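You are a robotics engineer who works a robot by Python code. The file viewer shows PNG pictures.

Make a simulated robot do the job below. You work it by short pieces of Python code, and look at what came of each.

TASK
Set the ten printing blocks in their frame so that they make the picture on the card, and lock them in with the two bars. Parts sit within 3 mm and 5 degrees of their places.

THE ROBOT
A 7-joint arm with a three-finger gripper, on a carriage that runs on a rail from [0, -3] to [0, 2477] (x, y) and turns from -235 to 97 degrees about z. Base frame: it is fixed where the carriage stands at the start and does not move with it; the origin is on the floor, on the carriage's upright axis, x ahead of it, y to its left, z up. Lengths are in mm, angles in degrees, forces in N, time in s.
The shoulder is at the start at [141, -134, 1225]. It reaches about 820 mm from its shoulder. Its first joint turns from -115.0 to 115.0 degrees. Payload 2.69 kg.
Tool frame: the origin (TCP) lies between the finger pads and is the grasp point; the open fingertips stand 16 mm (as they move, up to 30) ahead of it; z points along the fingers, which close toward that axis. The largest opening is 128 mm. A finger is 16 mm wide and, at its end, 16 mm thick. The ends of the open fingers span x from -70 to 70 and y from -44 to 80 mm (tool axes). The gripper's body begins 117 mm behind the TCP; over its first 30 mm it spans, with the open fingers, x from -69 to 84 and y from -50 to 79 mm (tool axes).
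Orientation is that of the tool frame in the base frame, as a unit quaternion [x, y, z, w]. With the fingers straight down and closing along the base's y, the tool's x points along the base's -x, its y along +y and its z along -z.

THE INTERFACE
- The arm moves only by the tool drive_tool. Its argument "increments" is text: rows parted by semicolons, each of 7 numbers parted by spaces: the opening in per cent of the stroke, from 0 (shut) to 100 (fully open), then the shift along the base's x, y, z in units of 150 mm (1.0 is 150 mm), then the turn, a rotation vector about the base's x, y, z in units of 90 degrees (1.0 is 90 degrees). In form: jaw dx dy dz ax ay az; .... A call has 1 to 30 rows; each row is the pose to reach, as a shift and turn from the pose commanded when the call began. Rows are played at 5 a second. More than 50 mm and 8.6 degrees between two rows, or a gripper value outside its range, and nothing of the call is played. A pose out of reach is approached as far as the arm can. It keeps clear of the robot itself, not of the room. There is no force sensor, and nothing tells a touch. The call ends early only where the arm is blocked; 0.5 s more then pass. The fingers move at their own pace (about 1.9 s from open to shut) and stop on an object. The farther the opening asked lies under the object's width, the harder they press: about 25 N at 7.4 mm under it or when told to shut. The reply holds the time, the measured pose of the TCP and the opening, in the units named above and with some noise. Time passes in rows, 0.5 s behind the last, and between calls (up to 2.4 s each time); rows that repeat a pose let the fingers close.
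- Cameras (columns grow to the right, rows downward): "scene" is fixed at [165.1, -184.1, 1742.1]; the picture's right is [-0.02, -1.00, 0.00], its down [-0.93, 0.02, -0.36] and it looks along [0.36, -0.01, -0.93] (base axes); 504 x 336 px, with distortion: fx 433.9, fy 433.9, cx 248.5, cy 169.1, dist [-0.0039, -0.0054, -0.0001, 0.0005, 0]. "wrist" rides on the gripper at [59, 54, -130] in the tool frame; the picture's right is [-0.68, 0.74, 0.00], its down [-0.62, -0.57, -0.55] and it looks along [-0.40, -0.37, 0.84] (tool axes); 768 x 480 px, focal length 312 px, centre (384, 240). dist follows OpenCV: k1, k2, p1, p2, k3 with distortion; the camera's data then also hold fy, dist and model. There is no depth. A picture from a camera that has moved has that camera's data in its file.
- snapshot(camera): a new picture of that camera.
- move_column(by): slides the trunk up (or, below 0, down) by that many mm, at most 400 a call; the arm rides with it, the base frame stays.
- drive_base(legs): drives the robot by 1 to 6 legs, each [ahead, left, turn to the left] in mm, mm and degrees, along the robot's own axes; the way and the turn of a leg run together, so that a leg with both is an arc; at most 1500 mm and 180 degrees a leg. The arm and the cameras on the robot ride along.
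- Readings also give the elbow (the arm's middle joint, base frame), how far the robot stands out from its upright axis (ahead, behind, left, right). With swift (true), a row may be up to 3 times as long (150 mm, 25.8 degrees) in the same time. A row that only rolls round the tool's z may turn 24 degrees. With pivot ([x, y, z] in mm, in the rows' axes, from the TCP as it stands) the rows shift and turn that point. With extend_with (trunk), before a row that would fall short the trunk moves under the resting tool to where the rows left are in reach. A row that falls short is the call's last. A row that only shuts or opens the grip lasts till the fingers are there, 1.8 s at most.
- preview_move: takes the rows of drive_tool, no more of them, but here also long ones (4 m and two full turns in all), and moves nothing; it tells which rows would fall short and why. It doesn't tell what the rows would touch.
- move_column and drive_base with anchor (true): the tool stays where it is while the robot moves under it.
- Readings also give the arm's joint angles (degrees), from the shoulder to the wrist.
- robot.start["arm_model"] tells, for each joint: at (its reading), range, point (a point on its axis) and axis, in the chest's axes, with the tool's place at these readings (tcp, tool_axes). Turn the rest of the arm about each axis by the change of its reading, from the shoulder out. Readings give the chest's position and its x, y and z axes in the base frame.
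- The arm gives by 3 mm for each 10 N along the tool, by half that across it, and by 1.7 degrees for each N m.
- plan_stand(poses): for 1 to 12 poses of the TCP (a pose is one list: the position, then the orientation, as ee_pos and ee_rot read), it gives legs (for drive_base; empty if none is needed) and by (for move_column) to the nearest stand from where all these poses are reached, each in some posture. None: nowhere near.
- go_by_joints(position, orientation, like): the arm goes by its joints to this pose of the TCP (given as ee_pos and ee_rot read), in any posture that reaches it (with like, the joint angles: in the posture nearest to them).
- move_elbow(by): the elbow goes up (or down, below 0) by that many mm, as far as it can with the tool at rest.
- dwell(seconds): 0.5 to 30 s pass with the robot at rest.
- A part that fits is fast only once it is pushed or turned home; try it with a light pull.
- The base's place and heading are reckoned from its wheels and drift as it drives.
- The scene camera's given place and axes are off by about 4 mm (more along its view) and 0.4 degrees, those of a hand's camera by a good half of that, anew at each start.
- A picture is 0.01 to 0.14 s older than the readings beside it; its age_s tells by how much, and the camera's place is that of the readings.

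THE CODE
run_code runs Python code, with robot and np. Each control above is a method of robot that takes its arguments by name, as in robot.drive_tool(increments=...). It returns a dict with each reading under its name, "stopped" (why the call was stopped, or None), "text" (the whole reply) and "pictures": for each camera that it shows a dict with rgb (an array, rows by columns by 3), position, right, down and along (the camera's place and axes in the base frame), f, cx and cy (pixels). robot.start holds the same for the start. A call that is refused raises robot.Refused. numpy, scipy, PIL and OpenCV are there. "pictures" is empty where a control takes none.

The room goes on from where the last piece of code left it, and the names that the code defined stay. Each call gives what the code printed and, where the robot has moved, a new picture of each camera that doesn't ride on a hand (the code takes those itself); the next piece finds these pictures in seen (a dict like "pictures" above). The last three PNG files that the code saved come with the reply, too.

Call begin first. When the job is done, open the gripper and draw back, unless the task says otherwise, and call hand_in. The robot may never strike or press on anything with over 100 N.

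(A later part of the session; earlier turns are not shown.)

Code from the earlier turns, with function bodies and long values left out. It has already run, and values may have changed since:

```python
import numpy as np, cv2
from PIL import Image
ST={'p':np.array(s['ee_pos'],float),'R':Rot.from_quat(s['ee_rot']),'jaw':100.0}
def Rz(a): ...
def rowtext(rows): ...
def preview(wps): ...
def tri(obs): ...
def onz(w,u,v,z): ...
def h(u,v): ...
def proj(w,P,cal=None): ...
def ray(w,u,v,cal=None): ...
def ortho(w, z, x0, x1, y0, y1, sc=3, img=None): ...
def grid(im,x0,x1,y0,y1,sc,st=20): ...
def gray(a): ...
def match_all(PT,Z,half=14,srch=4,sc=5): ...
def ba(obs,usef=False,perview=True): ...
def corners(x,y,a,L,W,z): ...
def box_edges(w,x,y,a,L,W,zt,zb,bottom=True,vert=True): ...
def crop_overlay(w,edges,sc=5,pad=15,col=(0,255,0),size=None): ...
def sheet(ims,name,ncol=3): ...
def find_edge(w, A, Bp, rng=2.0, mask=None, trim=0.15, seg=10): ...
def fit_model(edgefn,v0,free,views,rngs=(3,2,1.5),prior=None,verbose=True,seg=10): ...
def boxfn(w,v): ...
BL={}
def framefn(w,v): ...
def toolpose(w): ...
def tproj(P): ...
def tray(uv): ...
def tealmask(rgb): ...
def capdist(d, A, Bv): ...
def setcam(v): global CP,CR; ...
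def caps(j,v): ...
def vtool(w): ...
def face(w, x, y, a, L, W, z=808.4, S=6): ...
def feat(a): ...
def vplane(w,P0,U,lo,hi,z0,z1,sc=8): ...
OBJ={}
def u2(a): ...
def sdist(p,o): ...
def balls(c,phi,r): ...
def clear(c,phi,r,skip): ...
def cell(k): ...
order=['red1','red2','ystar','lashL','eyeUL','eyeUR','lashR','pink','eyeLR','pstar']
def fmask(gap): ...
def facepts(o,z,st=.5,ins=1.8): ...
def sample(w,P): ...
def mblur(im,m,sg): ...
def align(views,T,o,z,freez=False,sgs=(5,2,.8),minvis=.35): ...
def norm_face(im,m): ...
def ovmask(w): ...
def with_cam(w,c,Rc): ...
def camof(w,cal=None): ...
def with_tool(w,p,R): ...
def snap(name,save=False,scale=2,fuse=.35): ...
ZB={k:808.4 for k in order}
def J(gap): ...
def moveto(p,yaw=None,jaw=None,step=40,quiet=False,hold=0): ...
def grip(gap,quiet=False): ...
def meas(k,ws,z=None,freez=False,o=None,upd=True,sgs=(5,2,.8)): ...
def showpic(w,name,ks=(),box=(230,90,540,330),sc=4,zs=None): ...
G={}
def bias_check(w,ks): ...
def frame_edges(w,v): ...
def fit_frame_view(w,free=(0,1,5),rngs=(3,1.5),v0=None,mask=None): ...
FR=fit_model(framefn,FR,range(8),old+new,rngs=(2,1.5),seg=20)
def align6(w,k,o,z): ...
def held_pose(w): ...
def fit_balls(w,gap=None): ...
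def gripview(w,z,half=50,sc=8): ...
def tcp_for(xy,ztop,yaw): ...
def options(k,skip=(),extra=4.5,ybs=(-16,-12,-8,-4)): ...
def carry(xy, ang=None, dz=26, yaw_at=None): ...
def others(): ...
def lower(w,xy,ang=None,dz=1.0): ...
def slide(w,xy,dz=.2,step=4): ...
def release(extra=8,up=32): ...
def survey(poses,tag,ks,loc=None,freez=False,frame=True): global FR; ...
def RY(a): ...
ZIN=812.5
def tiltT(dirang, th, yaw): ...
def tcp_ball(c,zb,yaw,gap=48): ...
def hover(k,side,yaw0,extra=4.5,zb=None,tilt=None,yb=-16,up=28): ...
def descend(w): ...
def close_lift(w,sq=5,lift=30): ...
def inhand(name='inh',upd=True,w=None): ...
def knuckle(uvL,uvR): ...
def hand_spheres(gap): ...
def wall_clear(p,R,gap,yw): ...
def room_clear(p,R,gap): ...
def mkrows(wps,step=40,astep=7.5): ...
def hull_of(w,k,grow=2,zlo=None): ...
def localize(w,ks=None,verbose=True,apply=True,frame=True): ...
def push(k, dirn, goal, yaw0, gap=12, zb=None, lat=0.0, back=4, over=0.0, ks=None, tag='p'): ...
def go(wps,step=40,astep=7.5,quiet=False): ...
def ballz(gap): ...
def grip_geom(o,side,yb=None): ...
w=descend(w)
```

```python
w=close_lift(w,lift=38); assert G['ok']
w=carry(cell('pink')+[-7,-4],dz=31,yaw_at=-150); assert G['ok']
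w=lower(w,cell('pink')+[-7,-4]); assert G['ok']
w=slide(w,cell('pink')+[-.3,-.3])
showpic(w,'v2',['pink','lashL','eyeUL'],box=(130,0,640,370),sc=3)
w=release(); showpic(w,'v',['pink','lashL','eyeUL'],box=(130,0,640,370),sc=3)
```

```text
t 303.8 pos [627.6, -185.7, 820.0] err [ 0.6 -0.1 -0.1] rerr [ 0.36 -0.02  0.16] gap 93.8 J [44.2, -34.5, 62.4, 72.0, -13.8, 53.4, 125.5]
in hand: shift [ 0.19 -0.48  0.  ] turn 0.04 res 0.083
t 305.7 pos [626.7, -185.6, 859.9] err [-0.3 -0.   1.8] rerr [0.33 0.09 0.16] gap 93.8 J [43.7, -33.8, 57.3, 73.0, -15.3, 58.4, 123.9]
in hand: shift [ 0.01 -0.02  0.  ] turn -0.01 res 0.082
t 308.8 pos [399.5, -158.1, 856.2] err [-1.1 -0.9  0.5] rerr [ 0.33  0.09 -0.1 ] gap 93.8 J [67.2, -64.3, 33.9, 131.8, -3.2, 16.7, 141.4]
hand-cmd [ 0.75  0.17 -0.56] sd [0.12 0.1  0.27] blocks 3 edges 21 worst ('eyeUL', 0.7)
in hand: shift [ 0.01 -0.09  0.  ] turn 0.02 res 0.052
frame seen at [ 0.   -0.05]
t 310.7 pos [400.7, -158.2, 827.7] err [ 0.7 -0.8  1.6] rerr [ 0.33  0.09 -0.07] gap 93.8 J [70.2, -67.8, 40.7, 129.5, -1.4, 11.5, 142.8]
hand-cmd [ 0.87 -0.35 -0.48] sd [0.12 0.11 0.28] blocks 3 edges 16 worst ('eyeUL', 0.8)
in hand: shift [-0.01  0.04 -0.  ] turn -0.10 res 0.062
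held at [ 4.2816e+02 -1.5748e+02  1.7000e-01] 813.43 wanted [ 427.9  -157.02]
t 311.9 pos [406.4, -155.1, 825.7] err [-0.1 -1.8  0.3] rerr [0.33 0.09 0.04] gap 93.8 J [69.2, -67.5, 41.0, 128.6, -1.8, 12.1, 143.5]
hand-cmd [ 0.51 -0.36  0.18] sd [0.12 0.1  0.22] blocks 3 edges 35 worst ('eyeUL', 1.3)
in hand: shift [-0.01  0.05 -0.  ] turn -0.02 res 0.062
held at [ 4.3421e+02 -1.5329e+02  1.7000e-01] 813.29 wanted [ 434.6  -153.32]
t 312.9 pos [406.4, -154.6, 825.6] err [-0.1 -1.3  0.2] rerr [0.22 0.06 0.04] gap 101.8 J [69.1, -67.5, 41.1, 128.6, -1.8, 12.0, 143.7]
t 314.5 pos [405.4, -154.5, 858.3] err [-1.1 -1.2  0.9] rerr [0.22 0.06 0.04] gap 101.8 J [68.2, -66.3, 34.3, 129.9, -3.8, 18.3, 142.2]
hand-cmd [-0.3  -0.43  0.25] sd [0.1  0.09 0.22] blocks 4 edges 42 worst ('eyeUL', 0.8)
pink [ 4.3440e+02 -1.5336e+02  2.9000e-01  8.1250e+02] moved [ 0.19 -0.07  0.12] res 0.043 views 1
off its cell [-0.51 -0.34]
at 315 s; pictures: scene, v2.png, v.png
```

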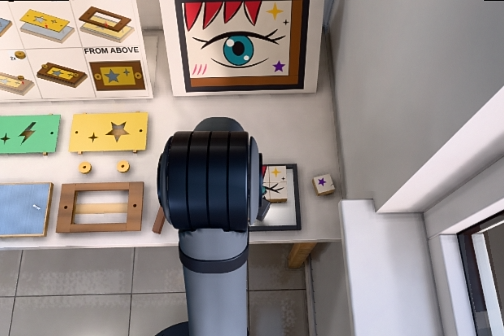

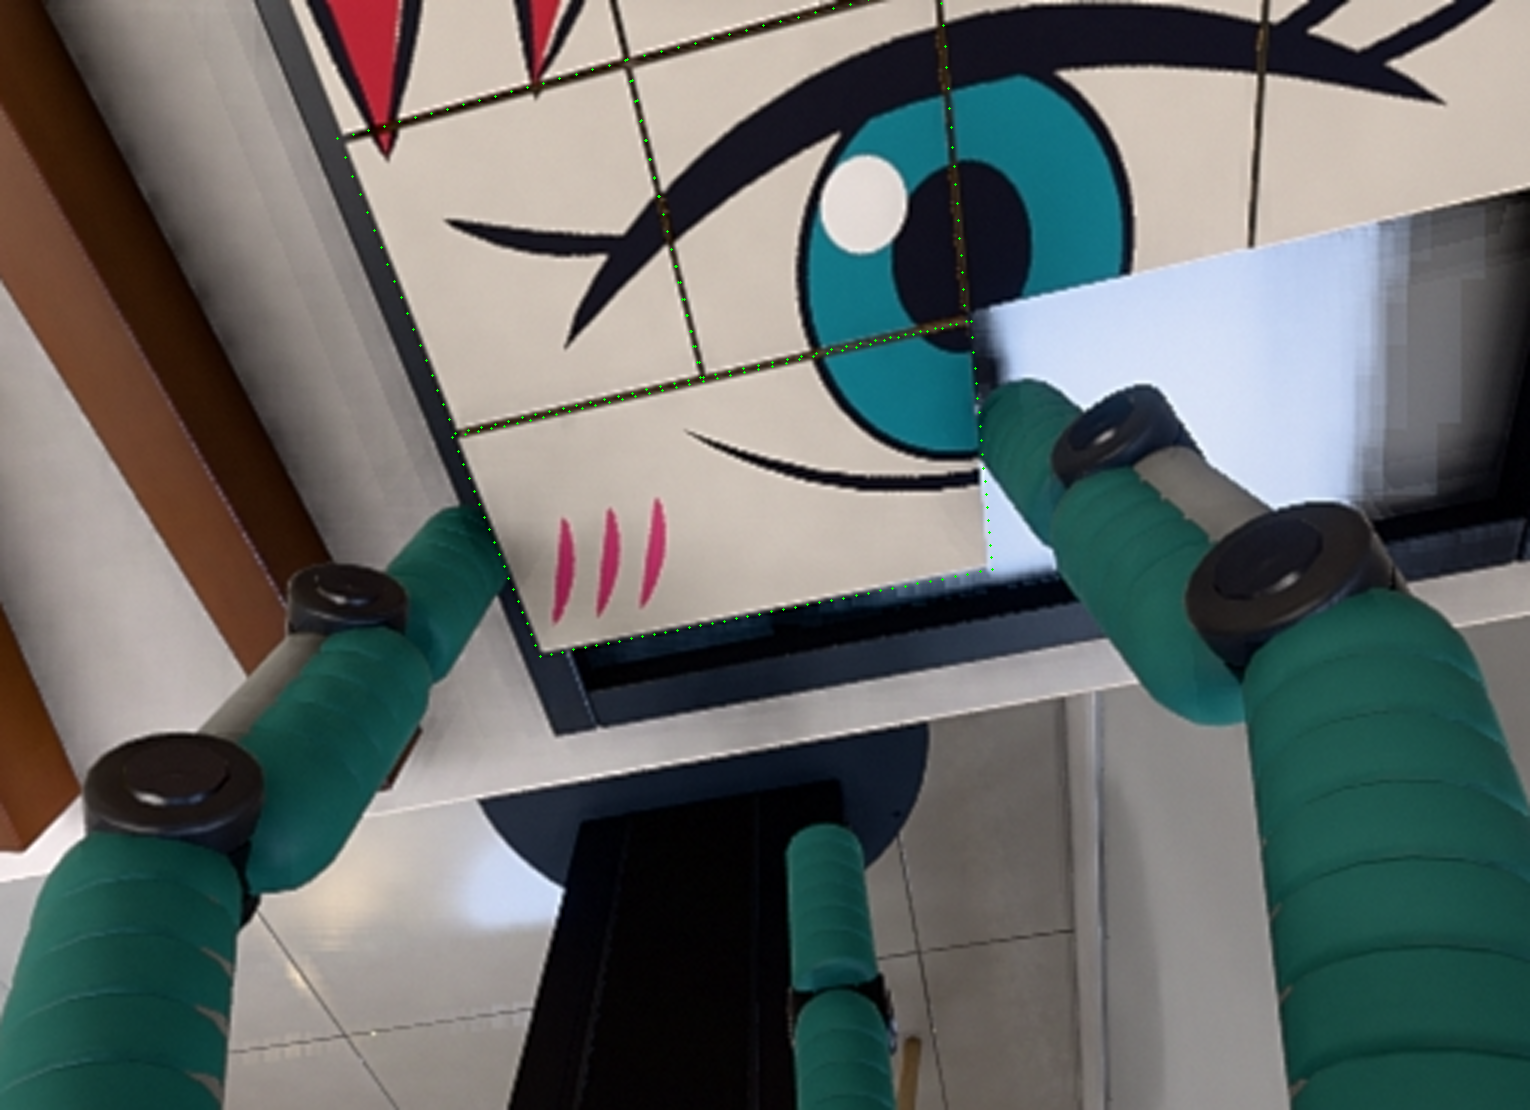

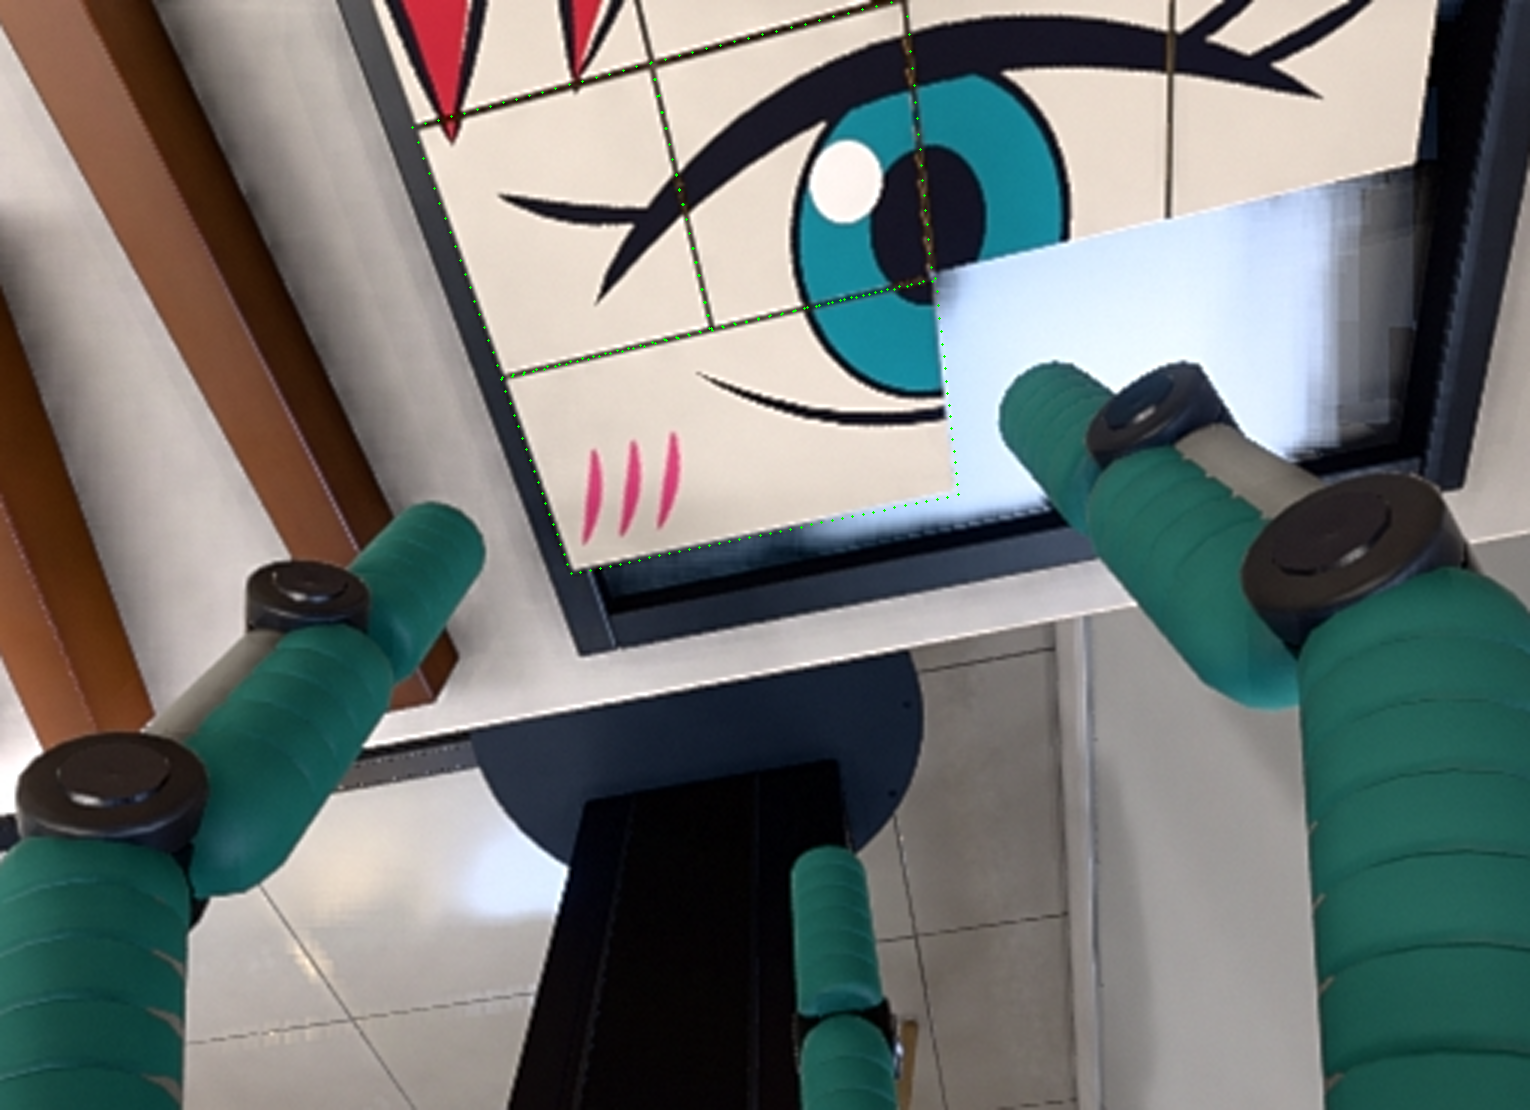

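```python
moveto(ST['p']+[0,0,25],quiet=True)
ws=survey([([560,-90,890],-137),([560,-100,890],-47),([520,-90,890],43)],'k',['eyeLR'])
for n in ('k0','k1','k2'): print(fit_model(boxfn,BL['long'],range(3),[n],rngs=(2,1.5),seg=20,verbose=False)[:3].round(2))
options('eyeLR',extra=4,ybs=(-16,-10,-8,-6))
```

```text
hand-cmd [-1.06 -0.94  0.45] sd [0.23 0.16 0.28] blocks 8 edges 28 worst ('ystar', 0.7)
hand-cmd [-0.53 -0.48 -0.11] sd [0.13 0.23 0.27] blocks 8 edges 30 worst ('pstar', 0.6)
hand-cmd [ 0.79 -0.4  -0.09] sd [0.1  0.13 0.26] blocks 8 edges 29 worst ('red1', 0.7)
eyeLR [599.36 -65.37 -86.81 808.3 ] moved [ 0.03 -0.28 -0.01] res 0.025 views 3
frame moved [[-0.39, 0.35, 0.5], [0.15, -0.43, -0.26], [-0.0, 0.05, 0.09]]
[473.81 -61.48   0.82]
[474.03 -61.73   0.92]
[473.39 -61.69   1.28]
   eyeLR side 0 [(-16, -0.6, 'long'), (-10, -0.8, 'long'), (-8, -0.9, 'long'), (-6, -1.0, 'long')] [(-177, -90), (-57, 30), (63, 150)]
   eyeLR side 90 [(-16, 31.6, 'long'), (-10, 26.2, 'long'), (-8, 24.5, 'long'), (-6, 22.8, 'long')] [(-207, -120), (-87, 0), (33, 120)]
   eyeLR side 180 [(-16, -0.2, 'long'), (-10, 3.1, 'long'), (-8, 4.7, 'long'), (-6, 6.3, 'long')] [(-117, -30), (3, 90), (123, 210)]
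   eyeLR side 270 [(-16, -7.3, 'long'), (-10, -7.5, 'long'), (-8, -7.6, 'long'), (-6, -7.7, 'long')] [(-147, -60), (-27, 60), (93, 180)]
at 322 s; pictures: scene
```

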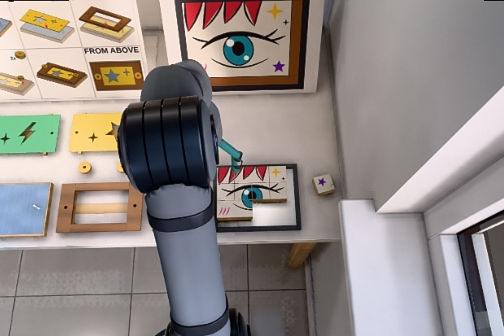

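```python
w=hover('eyeLR',180,123,zb=808.3-5.6,yb=-10,extra=4); assert G['ok']
w=descend(w); showpic(w,'v3',['eyeLR']); assert G['ok']
w=close_lift(w,lift=38); assert G['ok']
w=carry(cell('eyeLR')+[-6,-24],dz=31,yaw_at=-150); assert G['ok']
w=lower(w,cell('eyeLR')+[-6,-24]); assert G['ok']
w=slide(w,cell('eyeLR')+[-.4,-23.5])
showpic(w,'v2',['pink','eyeLR','eyeUR'],box=(130,0,640,370),sc=3)
w=release(); showpic(w,'v',['pink','eyeLR','eyeUR'],box=(130,0,640,370),sc=3)
```

```text
t 326.0 pos [598.5, -56.1, 852.9] err [-0.3 -0.7  0.2] rerr [-0.2   0.11 -0.16] gap 55.7 J [46.6, -54.3, 53.1, 84.2, -13.3, 49.8, -128.2]
hand-cmd [-1.18  0.2   0.23] sd [0.34 0.33 1.16] blocks 0 edges 17 worst None
eyeLR [599.01 -65.2  -86.9  808.3 ] moved [-0.35  0.17 -0.08] res 0.058 views 1
clear (3.1, 'long')
t 327.6 pos [599.6, -56.1, 825.0] err [ 0.2 -0.7  0.5] rerr [-0.2   0.11 -0.16] gap 55.7 J [46.5, -54.1, 57.1, 83.5, -12.1, 45.9, -127.2]
hand-cmd [-0.23  0.03  0.36] sd [1.2  0.36 1.18] blocks 0 edges 15 worst None
eyeLR [600.25 -64.87 -87.66 808.3 ] moved [ 1.24  0.34 -0.76] res 0.122 views 1
axis - wanted [ 0.71 -0.13  0.17]
t 328.7 pos [599.6, -56.2, 825.1] err [ 0.2 -0.8  0.6] rerr [-0.2   0.11 -0.16] gap 48.0 J [46.5, -54.1, 57.1, 83.5, -12.1, 45.9, -127.1]
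in hand: shift [-0.07 -1.39 -0.  ] turn -1.22 res 0.136
t 330.6 pos [599.1, -55.0, 862.0] err [-0.3  0.4 -0.5] rerr [-0.15  0.21 -0.16] gap 48.0 J [45.8, -53.3, 51.7, 84.5, -13.6, 51.2, -128.8]
in hand: shift [-0.04 -1.5  -0.01] turn -1.42 res 0.146
Traceback (most recent call last):
  File "code61", line 4, in <module>
    w=close_lift(w,lift=38); assert G['ok']
                                    ~^^^^^^
AssertionError
at 331 s; pictures: scene, v3.png
```

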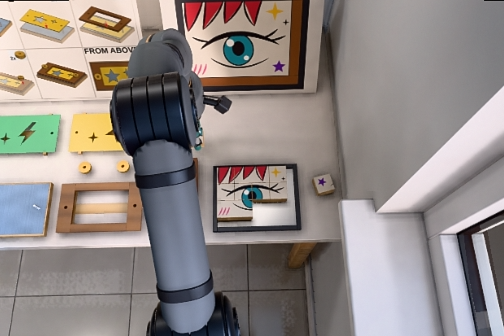

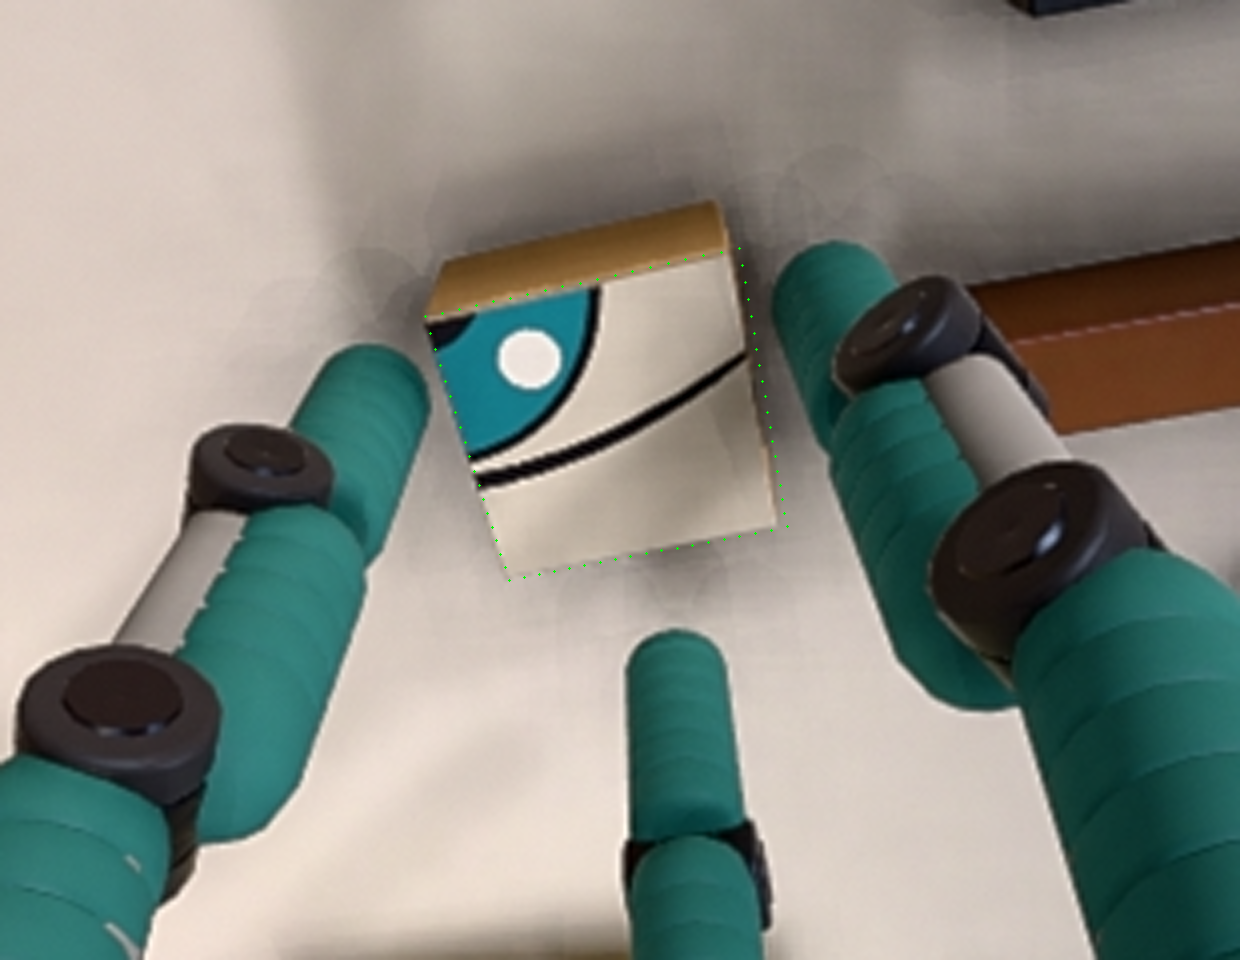

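```python
def align(views,T,o,z,freez=False,sgs=(5,2,.8),minvis=.35):
    o=np.array(o,float); v=np.array([*o[:3],z]); U,V=np.meshgrid(np.linspace(-1,1,T.shape[0]),np.linspace(-1,1,T.shape[1]),indexing='ij')
    for sg in sgs:
        ms=[]
        for w in views:
            m=sample(w,facepts([*v[:3],*o[3:]],v[3]))[1]; m=cv2.erode(m.astype(np.uint8),np.ones((5,5),np.uint8))>0
            if m.mean()>minvis:
                u_,v_=U[m],V[m]; ms.append((w,m,mblur(T,m,sg)[m],np.stack([np.ones_like(u_),u_,v_,u_*u_,v_*v_,u_*v_],1)))
        if not ms: return None
        def res(u):
            vv=np.array([*u[:3],u[3] if freez else z]); r=[]
            for w,m,t,Bs in ms:
                im=mblur(sample(w,facepts([*vv[:3],*o[3:]],vv[3]))[0],m,sg)[m]/200
                for c in range(3):
                    Am=np.hstack([Bs*im[:,c:c+1],Bs[:,:1]]); k=np.linalg.solve(Am.T@Am+1e-6*np.eye(7),Am.T@t[:,c]); r.append(Am@k-t[:,c])
            return np.concatenate(r)
        n=4 if freez else 3; u=v[:n].copy()
        for it in range(8):
            r=res(u); Jm=np.stack([(res(u+np.eye(n)[i]*.15)-res(u-np.eye(n)[i]*.15))/.3 for i in range(n)],1)
            wt=1/np.sqrt(1+(r/.1)**2); du=np.clip(-np.linalg.solve((Jm*wt[:,None]).T@Jm+1e-3*np.eye(n),(Jm*wt[:,None]).T@r),-2.5,2.5); u+=du
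            if abs(du).max()<.03: break
        v[:n]=u
    return v,float(res(u).std()),len(ms)
w=inhand('inh_eyeLR'); o=OBJ['eyeLR']
print(fit_model(boxfn,[*o[:3],38.5,38.5,ZB['eyeLR'],ZB['eyeLR']-23.7],range(3),['inh_eyeLR'],rngs=(3,1.5),verbose=False)[:3]-o[:3])
showpic(w,'v',['eyeLR'])
```

```text
in hand: shift [-0.18 -1.03 -0.  ] turn -0.80 res 0.095
[-0.11492013 -0.14257552  1.4189774 ]
at 331 s; pictures: v.png
```

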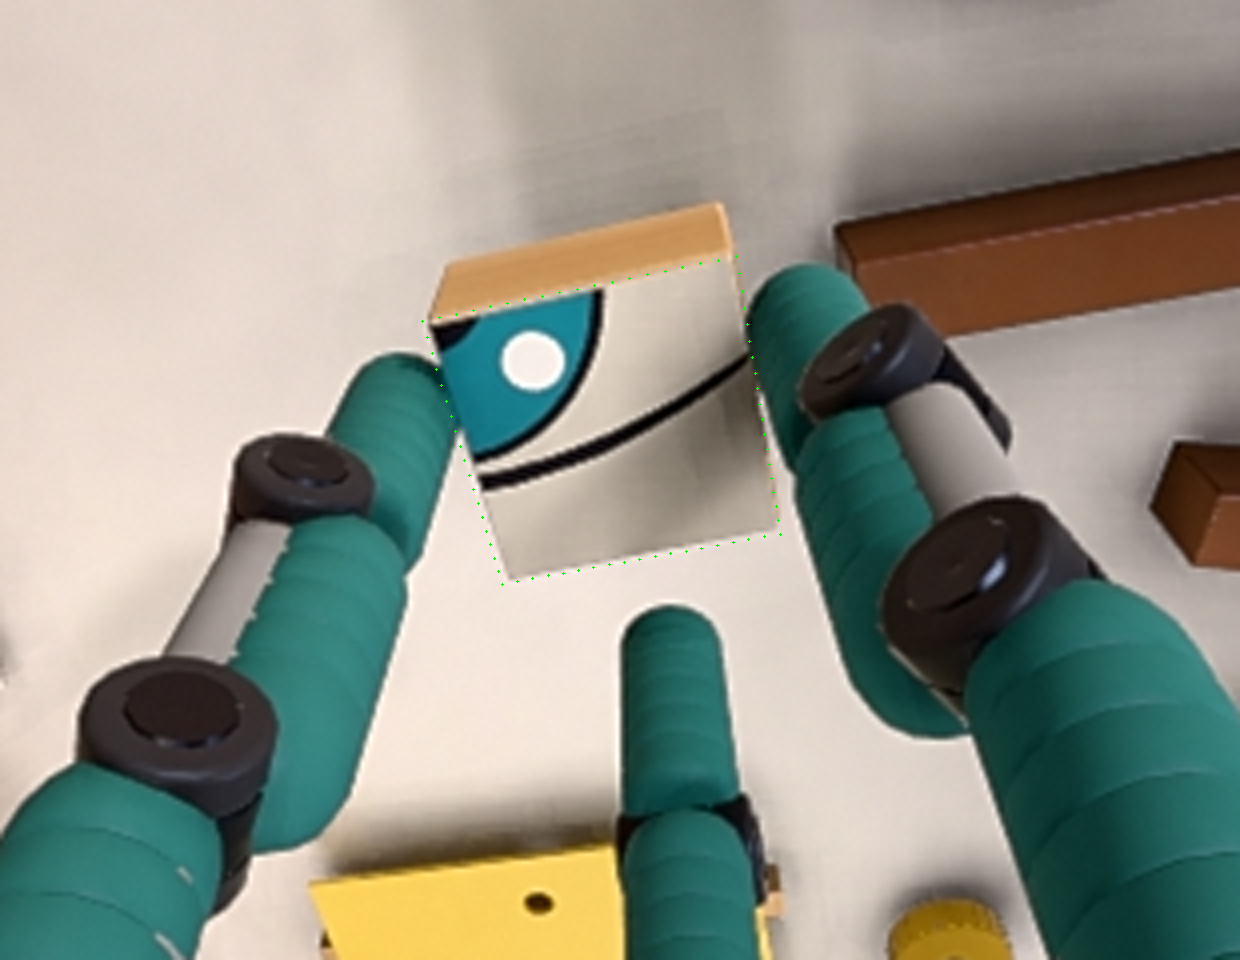

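```python
G['dang']+=1.0
w=carry(cell('eyeLR')+[-6,-24],dz=31,yaw_at=-150); assert G['ok']
print('dang',G['dang']%30)
w=lower(w,cell('eyeLR')+[-6,-24]); assert G['ok']
w=slide(w,cell('eyeLR')+[-.4,-23.5])
showpic(w,'v2',['pink','eyeLR','eyeUR'],box=(130,0,640,370),sc=3)
w=release(); showpic(w,'v',['pink','eyeLR','eyeUR'],box=(130,0,640,370),sc=3)
```

```text
t 340.3 pos [420.6, -236.7, 860.7] err [ 0.7 -0.3  0.6] rerr [-0.06  0.22 -0.03] gap 48.0 J [72.8, -57.5, 37.9, 119.5, -7.0, 26.3, 128.4]
hand-cmd [ 0.89  0.77 -0.23] sd [0.09 0.11 0.25] blocks 7 edges 8 worst ('red1', 0.6)
in hand: shift [-0.09  0.59 -0.  ] turn 0.27 res 0.047
frame seen at [ 0.   -0.01]
dang 0.3863455545308909
t 342.2 pos [418.4, -236.8, 831.5] err [-0.6 -0.4  1.2] rerr [-0.06  0.22  0.24] gap 48.0 J [73.1, -57.8, 43.1, 119.5, -5.6, 20.3, 130.1]
hand-cmd [0.12 0.83 0.15] sd [0.1  0.11 0.22] blocks 7 edges 9 worst ('red1', 1.0)
in hand: shift [ 0.01 -0.01 -0.  ] turn 0.26 res 0.044
held at [ 428.46 -236.04 -359.83] 813.81 wanted [ 429.07 -236.27]
t 343.4 pos [425.1, -235.9, 829.9] err [-0.1  0.3  0.7] rerr [-0.06  0.22  0.24] gap 48.0 J [72.3, -57.2, 43.7, 118.2, -5.8, 21.0, 130.1]
hand-cmd [0.63 1.29 0.3 ] sd [0.1  0.11 0.21] blocks 6 edges 12 worst ('red1', 1.3)
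in hand: shift [ 0.    0.01 -0.  ] turn 0.33 res 0.044
held at [ 435.19 -235.29 -359.83] 812.85 wanted [ 434.67 -235.77]
t 344.4 pos [425.0, -236.2, 829.9] err [-0.2 -0.   0.7] rerr [-0.09  0.33 -0.35] gap 55.9 J [72.3, -57.1, 43.7, 118.2, -5.8, 21.0, 130.5]
t 346.1 pos [424.5, -235.4, 862.0] err [-0.7  0.8  0.8] rerr [-0.17  0.19 -0.35] gap 55.9 J [71.5, -56.2, 37.8, 119.2, -7.2, 26.7, 128.7]
hand-cmd [0.33 0.73 0.09] sd [0.09 0.1  0.22] blocks 6 edges 21 worst ('red1', 1.2)
eyeLR [ 435.06 -235.3  -359.62  812.5 ] moved [-0.13 -0.01  0.22] res 0.032 views 1
off its cell [-1.000e-02 -2.303e+01]
at 346 s; pictures: scene, v2.png, v.png
```

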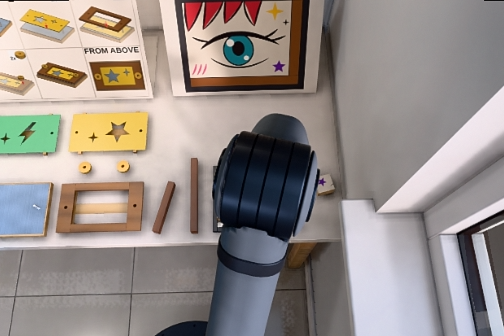

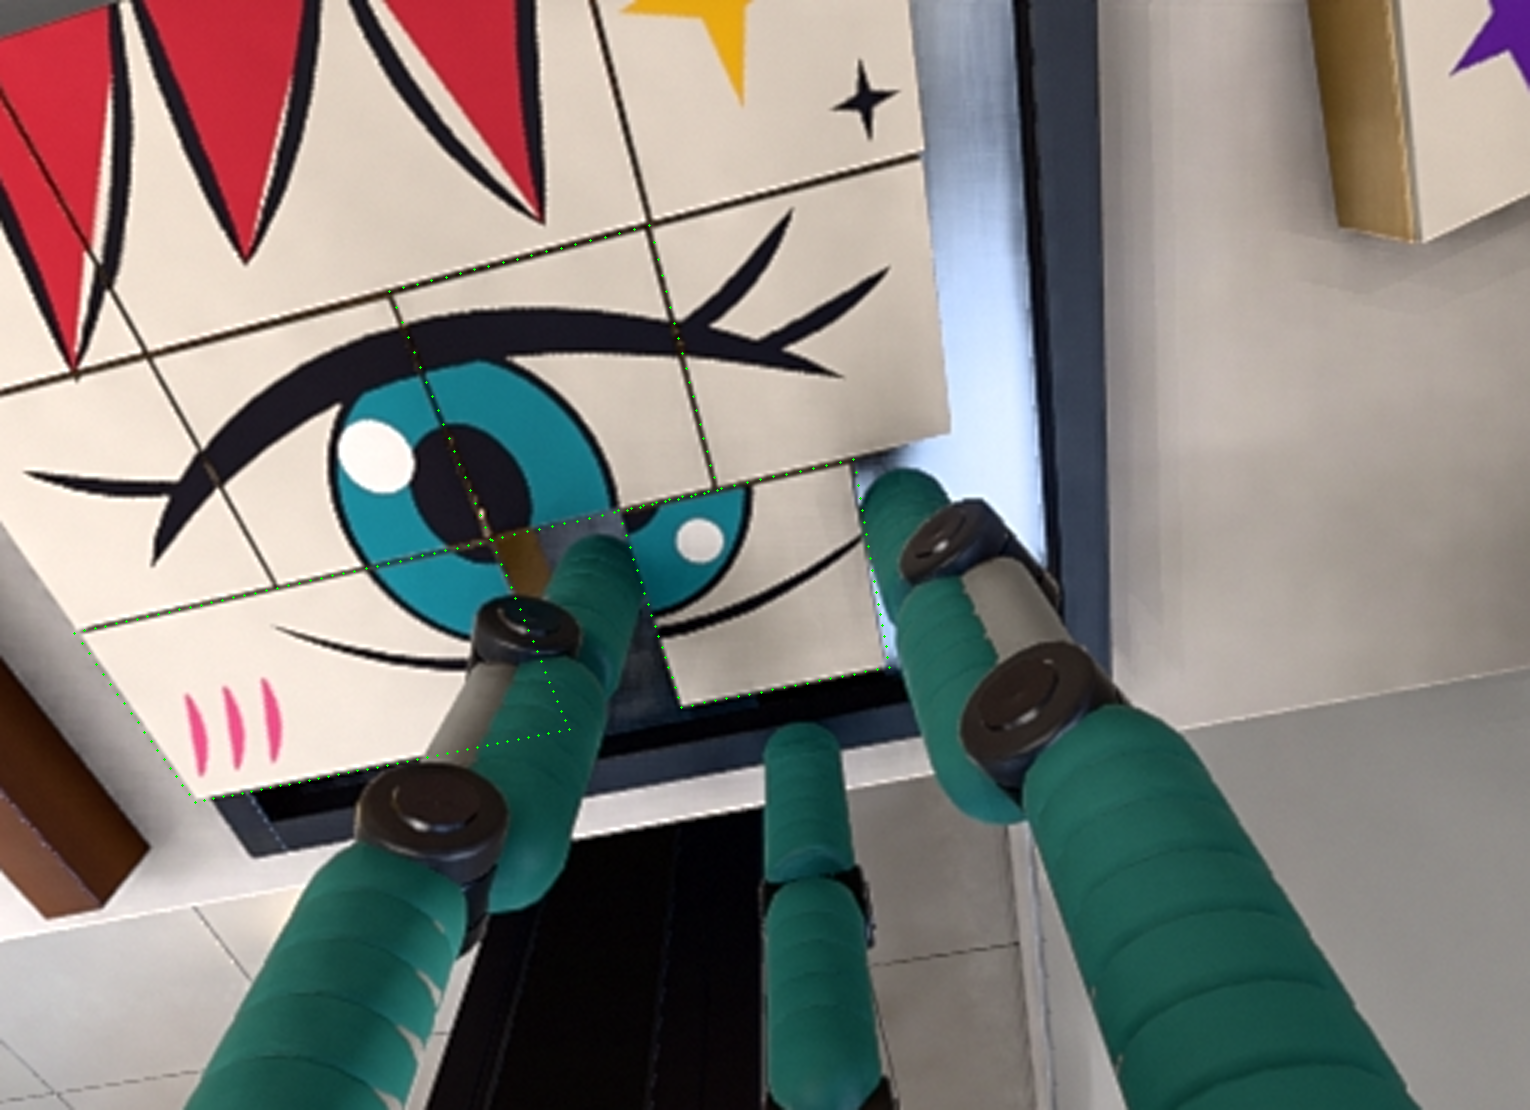

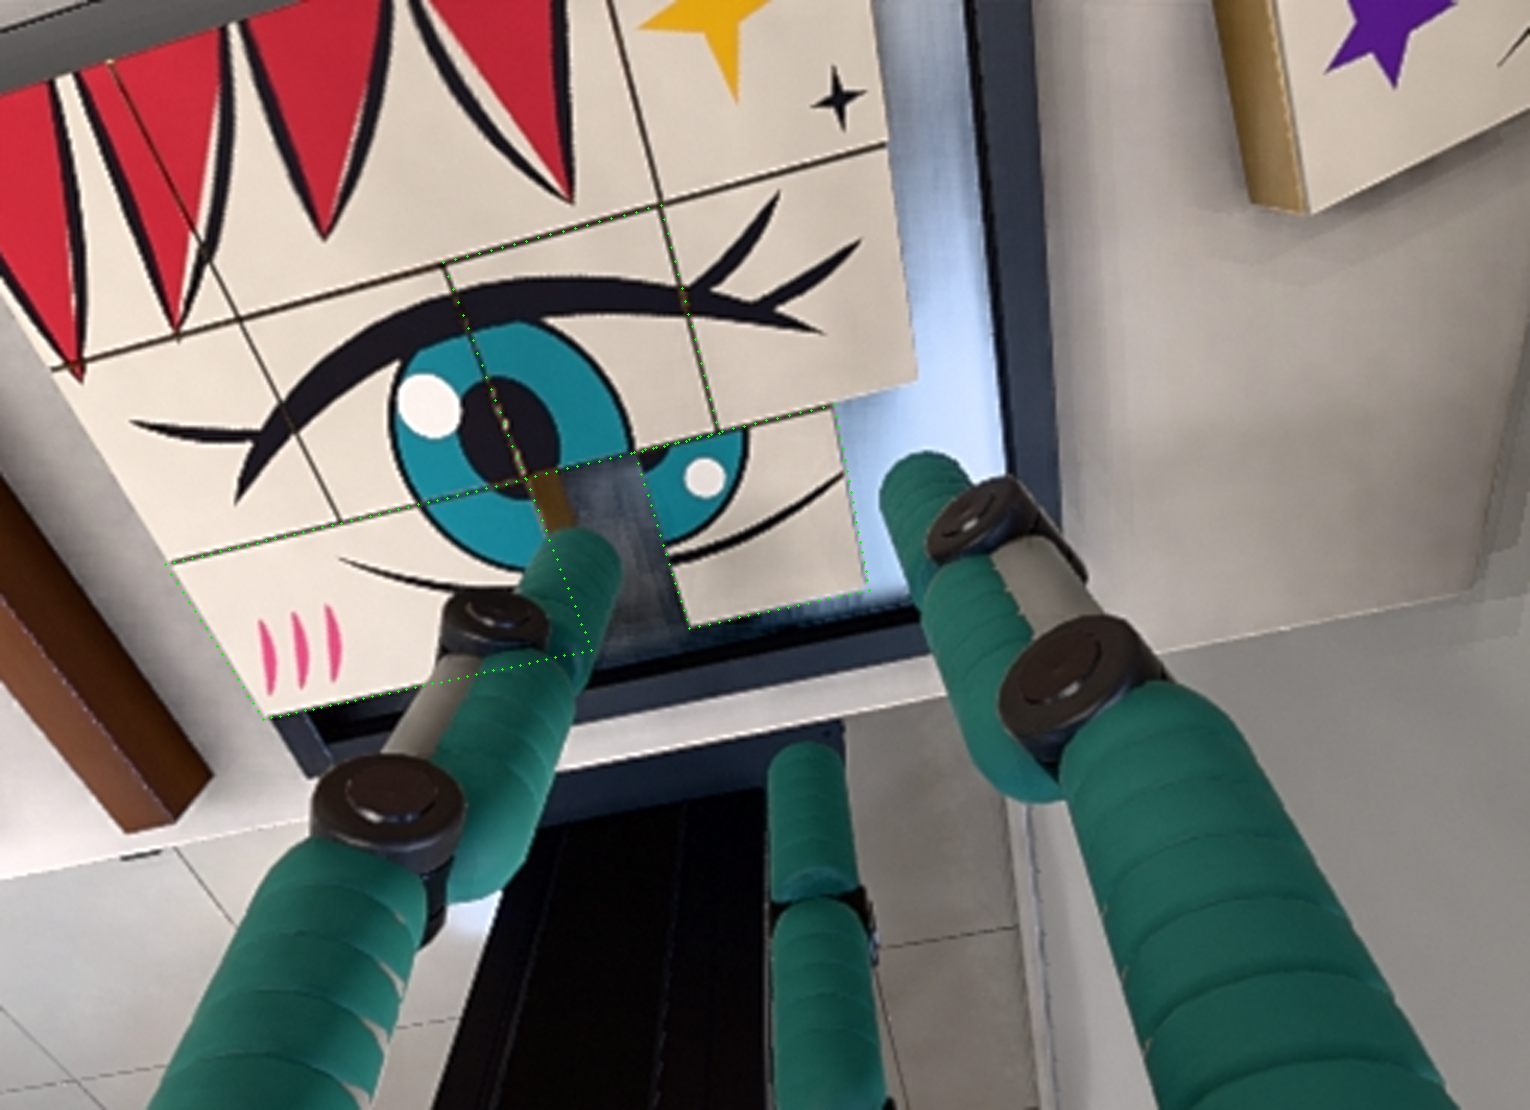

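```python
OBJ['eyeLR'][2]+=360
w=push('eyeLR',FR[2]+90,cell('eyeLR')+[0,-.4],-60,gap=8,lat=1.8)
showpic(w,'v2',['eyeLR','pink','eyeUR'],box=(130,0,640,370),sc=3)
inf=[k for k in order if k!='pstar']
ws=survey([([480,-190,880],43),([480,-230,880],-47),([460,-200,880],-137),([460,-190,885],-90)],'m',inf,loc=order)
for k in inf: print(k,(OBJ[k][:2]-cell(k)).round(2),OBJ[k][2].round(2))
meas('pstar',ws); options('pstar')
Bf=(375,555,-310,-90); Image.fromarray(grid(ortho(ws[2],ZIN,*Bf,6),*Bf,6)).save('v.png')
```

```text
hand-cmd [0.65 0.19 0.14] sd [0.12 0.16 0.36] blocks 3 edges 23 worst ('eyeUR', 0.5)
eyeLR [ 4.3503e+02 -2.3536e+02  4.4000e-01  8.1250e+02] moved [-0.04 -0.06  0.06] res 0.024 views 1
hand-cmd [0.95 0.55 0.68] sd [0.1  0.13 0.25] blocks 5 edges 19 worst ('ystar', 0.7)
eyeLR [ 4.3509e+02 -2.1448e+02  5.3000e-01  8.1250e+02] moved [0.13 0.19 0.09] res 0.030 views 1
tips to face -0.17 left 1.81
hand-cmd [0.01 0.18 0.03] sd [0.1  0.13 0.25] blocks 5 edges 19 worst ('red2', 0.6)
eyeLR [ 4.3497e+02 -2.1308e+02  4.3000e-01  8.1250e+02] moved [-0.11 -0.41 -0.1 ] res 0.029 views 1
tips past the goal -0.19
hand-cmd [-0.12  0.16  0.18] sd [0.1  0.12 0.28] blocks 5 edges 18 worst ('red2', 0.6)
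eyeLR [ 4.3504e+02 -2.1312e+02  4.8000e-01  8.1250e+02] moved [-0.05 -0.45 -0.05] res 0.023 views 1
off its cell [-0.04 -0.85]
hand-cmd [ 0.92  0.97 -0.22] sd [0.1  0.07 0.19] blocks 9 edges 30 worst ('ystar', 1.2)
hand-cmd [0.15 0.33 0.27] sd [0.07 0.11 0.24] blocks 7 edges 49 worst ('red2', 0.7)
hand-cmd [-0.26 -0.03 -0.2 ] sd [0.09 0.07 0.21] blocks 9 edges 52 worst ('red1', 1.2)
hand-cmd [-0.14  0.36  0.36] sd [0.07 0.09 0.18] blocks 10 edges 54 worst ('red1', 0.9)
red1 [ 5.1307e+02 -1.3348e+02  4.2000e-01  8.1250e+02] moved [-0.22  0.   -0.02] res 0.036 views 4
red2 [ 5.1326e+02 -1.9270e+02  3.0000e-01  8.1250e+02] moved [-0.09 -0.01 -0.05] res 0.040 views 4
ystar [ 5.1368e+02 -2.5202e+02  3.0000e-02  8.1250e+02] moved [ 0.12  0.03 -0.14] res 0.021 views 4
lashL [ 4.7404e+02 -1.3341e+02  2.4000e-01  8.1250e+02] moved [-0.03 -0.01 -0.04] res 0.024 views 4
eyeUL [ 4.7407e+02 -1.7283e+02 -4.1000e-01  8.1250e+02] moved [0.07 0.02 0.17] res 0.054 views 4
eyeUR [ 4.7425e+02 -2.1248e+02  5.0000e-02  8.1250e+02] moved [-0.06  0.05  0.05] res 0.020 views 4
lashR [ 4.7442e+02 -2.5185e+02  2.4000e-01  8.1250e+02] moved [ 0.09 -0.   -0.1 ] res 0.026 views 4
pink [ 4.3437e+02 -1.5339e+02  4.0000e-01  8.1250e+02] moved [-0.03 -0.03  0.11] res 0.024 views 4
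eyeLR [ 4.3509e+02 -2.1297e+02  4.0000e-01  8.1250e+02] moved [ 0.05  0.15 -0.08] res 0.024 views 4
frame moved [[0.04, -0.05, 0.13], [-0.09, -0.01, -0.13], [0.13, -0.08, 0.03], [0.01, 0.03, -0.06]]
red1 [-0.78 -0.44] 0.42
red2 [-0.75 -0.41] 0.3
ystar [-0.51 -0.48] 0.03
lashL [-0.3  -0.25] 0.24
eyeUL [-0.39 -0.17] -0.41
eyeUR [-0.32 -0.33] 0.05
lashR [-0.27 -0.2 ] 0.24
pink [-0.54 -0.37] 0.4
eyeLR [ 0.01 -0.7 ] 0.4
pstar [ 490.3  -356.16 -165.68  808.3 ] moved [0.18 0.02 0.72] res 0.020 views 3
   pstar side 0 [(-16, 7.7, 'wall'), (-12, 8.7, 'wall'), (-8, 9.7, 'wall'), (-4, 10.7, 'wall')] [(-136, 30), (-16, 150), (104, 270)]
   pstar side 90 [(-16, -13.1, 'wall'), (-12, -9.2, 'wall'), (-8, -5.3, 'wall'), (-4, -1.4, 'wall')] [(-166, 0), (-46, 120), (74, 240)]
   pstar side 180 [(-16, 6.6, 'wall'), (-12, 5.6, 'wall'), (-8, 4.6, 'wall'), (-4, 3.6, 'wall')] [(-196, -30), (-76, 90), (44, 210)]
   pstar side 270 [(-16, 25.7, 'lashR'), (-12, 23.9, 'wall'), (-8, 20.1, 'wall'), (-4, 16.2, 'wall')] [(-106, 60), (14, 180), (134, 300)]
at 368 s; pictures: scene, v2.png, v.png
```

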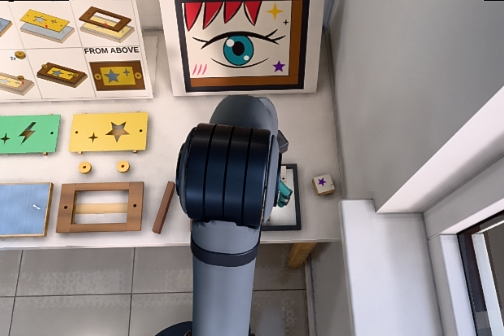

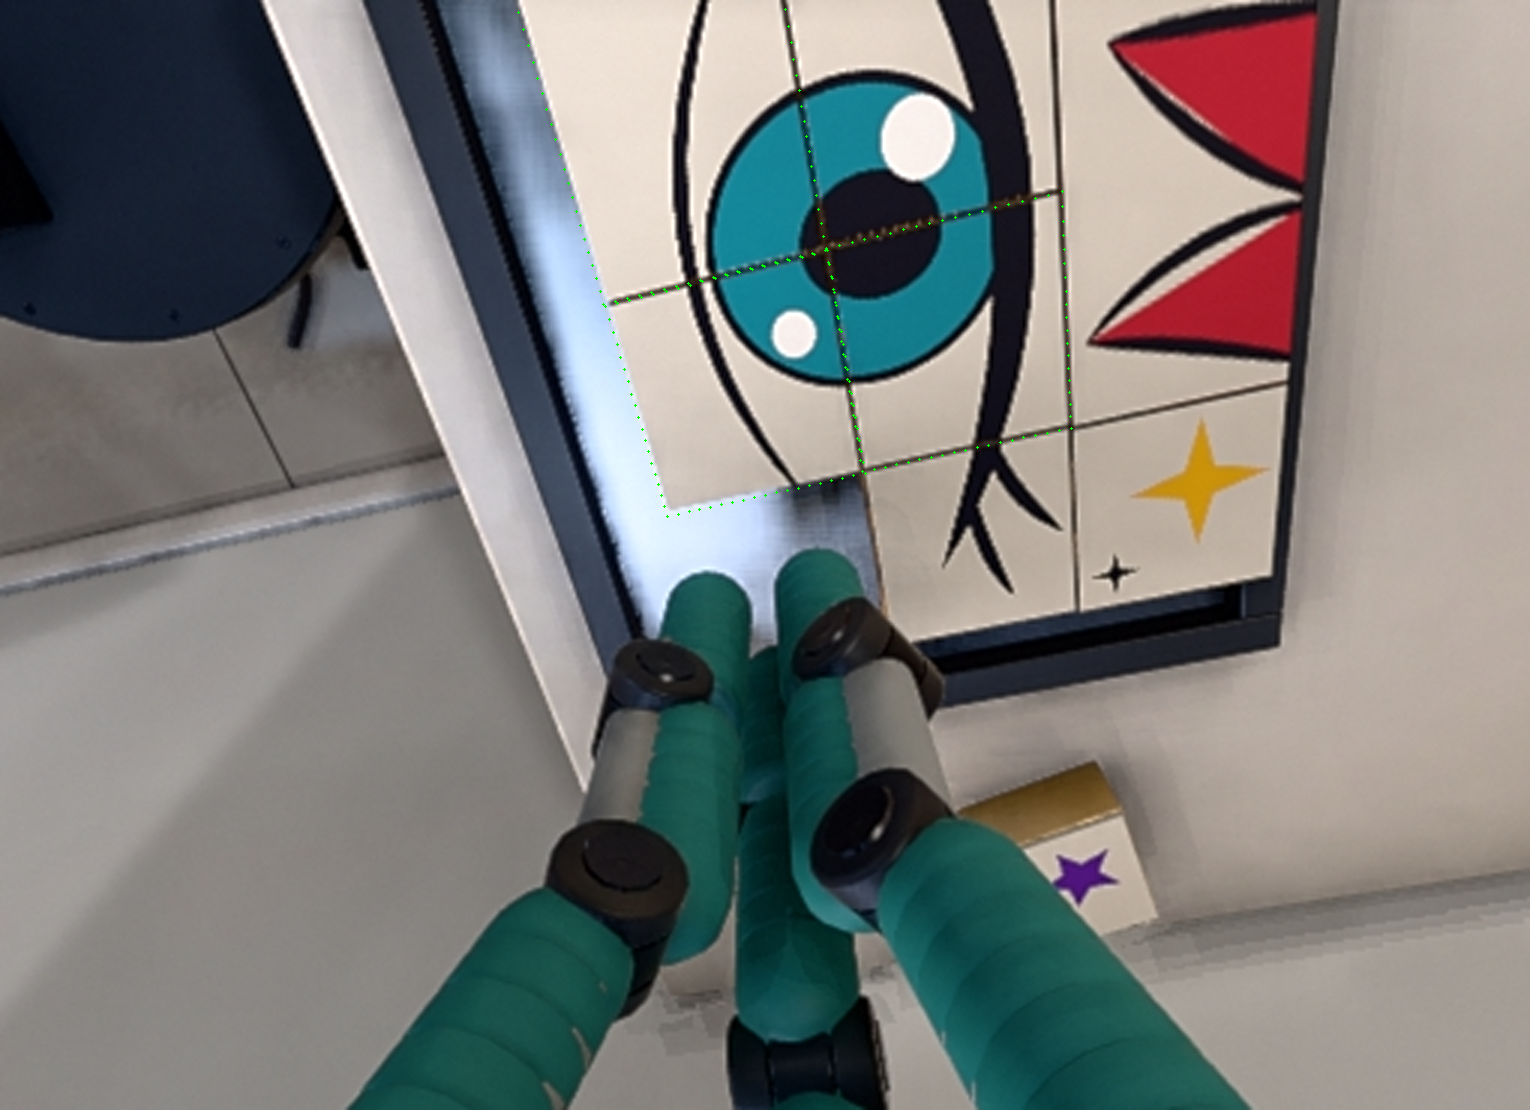

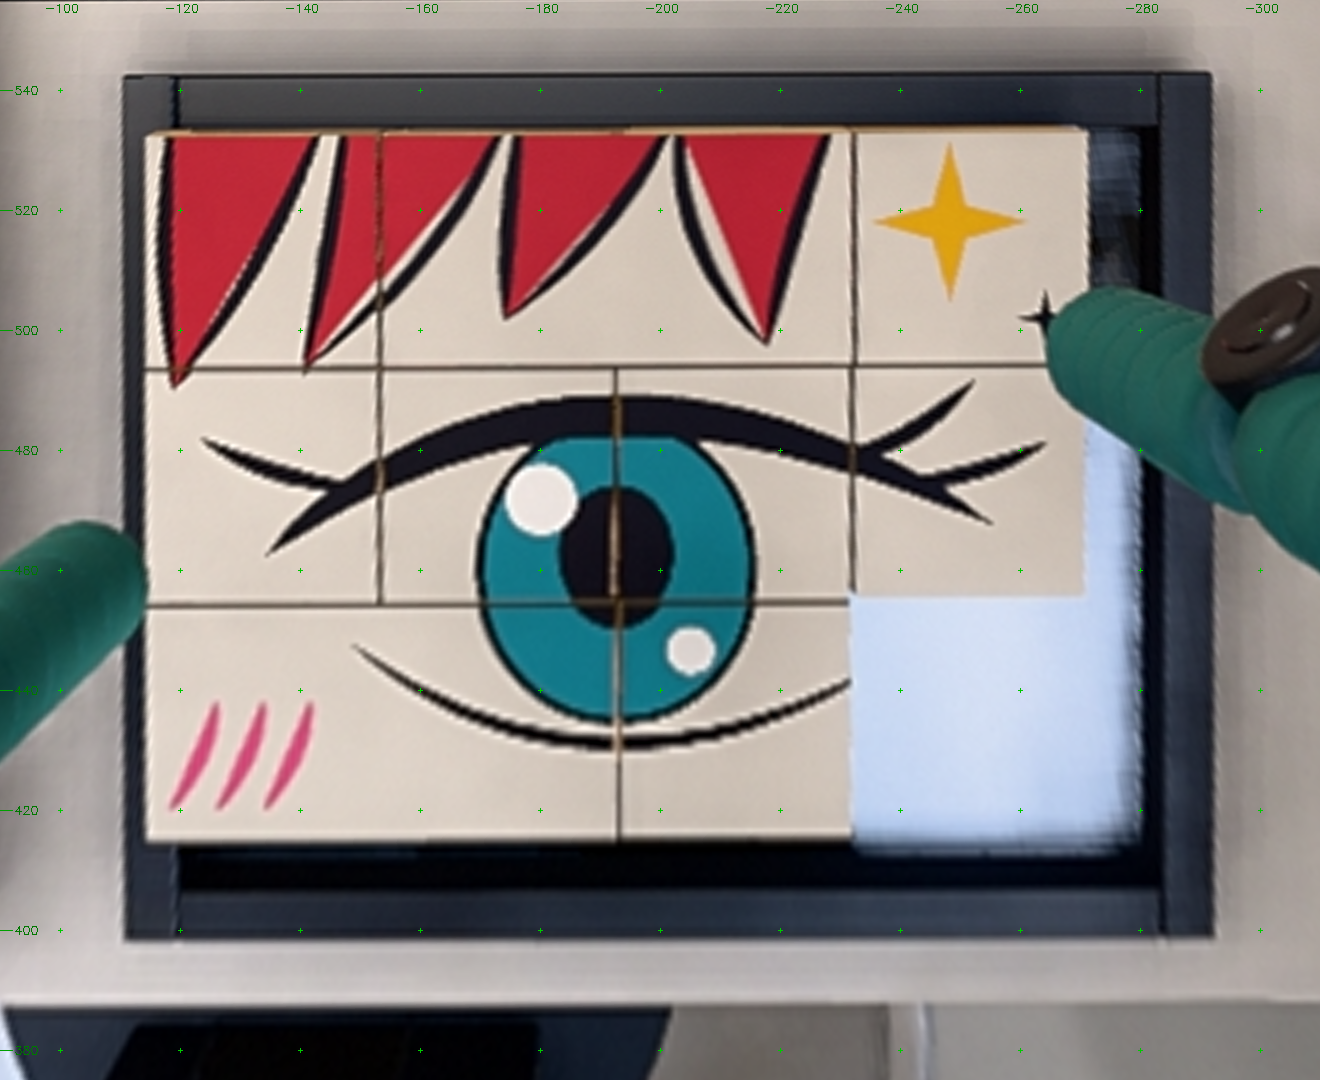

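```python
o=OBJ['pstar']; c,r=grip_geom(o,270,-8); print([b.round(1) for b in balls(c,o[2]+270,r+4.5)])
moveto([520,-280,900],-106,J(57),quiet=True)
w=hover('pstar',270,-106,zb=808.3-6-1.7,tilt=(o[2]+90,6),yb=-8); print(room_clear(ST['p'],ST['R'],57),ST['last']['elbow']); assert G['ok']
w=descend(w); showpic(w,'v',['pstar'],box=(130,30,640,400),sc=3)
```

```text
[array([ 479.3, -313. ]), array([ 462.2, -373.9]), array([ 523.5, -358.3])]
t 370.4 pos [488.3, -347.4, 850.8] err [ 0.5 -1.2  0.3] rerr [ 0.41  0.26 -0.1 ] gap 57.1 J [67.4, -41.5, 48.2, 96.4, -17.8, 37.3, 77.2]
hand-cmd [ 0.04  0.63 -0.1 ] sd [0.16 0.11 0.29] blocks 4 edges 41 worst ('lashR', 0.7)
pstar [ 489.8  -355.96 -166.73  808.3 ] moved [-0.5   0.2  -1.05] res 0.027 views 1
clear (20.1, 'wall')
(22.0, 'body-wall') [333.6, -249.2, 1299.2]
t 371.9 pos [486.7, -347.7, 823.8] err [-0.7 -1.3  1.3] rerr [ 0.41  0.26 -0.1 ] gap 57.1 J [67.3, -41.3, 52.3, 96.0, -17.6, 33.0, 79.2]
hand-cmd [ 0.68 -0.17  1.  ] sd [0.16 0.12 0.26] blocks 4 edges 30 worst ('ystar', 0.9)
pstar [ 490.19 -356.32 -166.61  808.3 ] moved [ 0.39 -0.36  0.13] res 0.032 views 1
axis - wanted [ 0.64 -0.67  1.07]
at 372 s; pictures: scene, v.png
```

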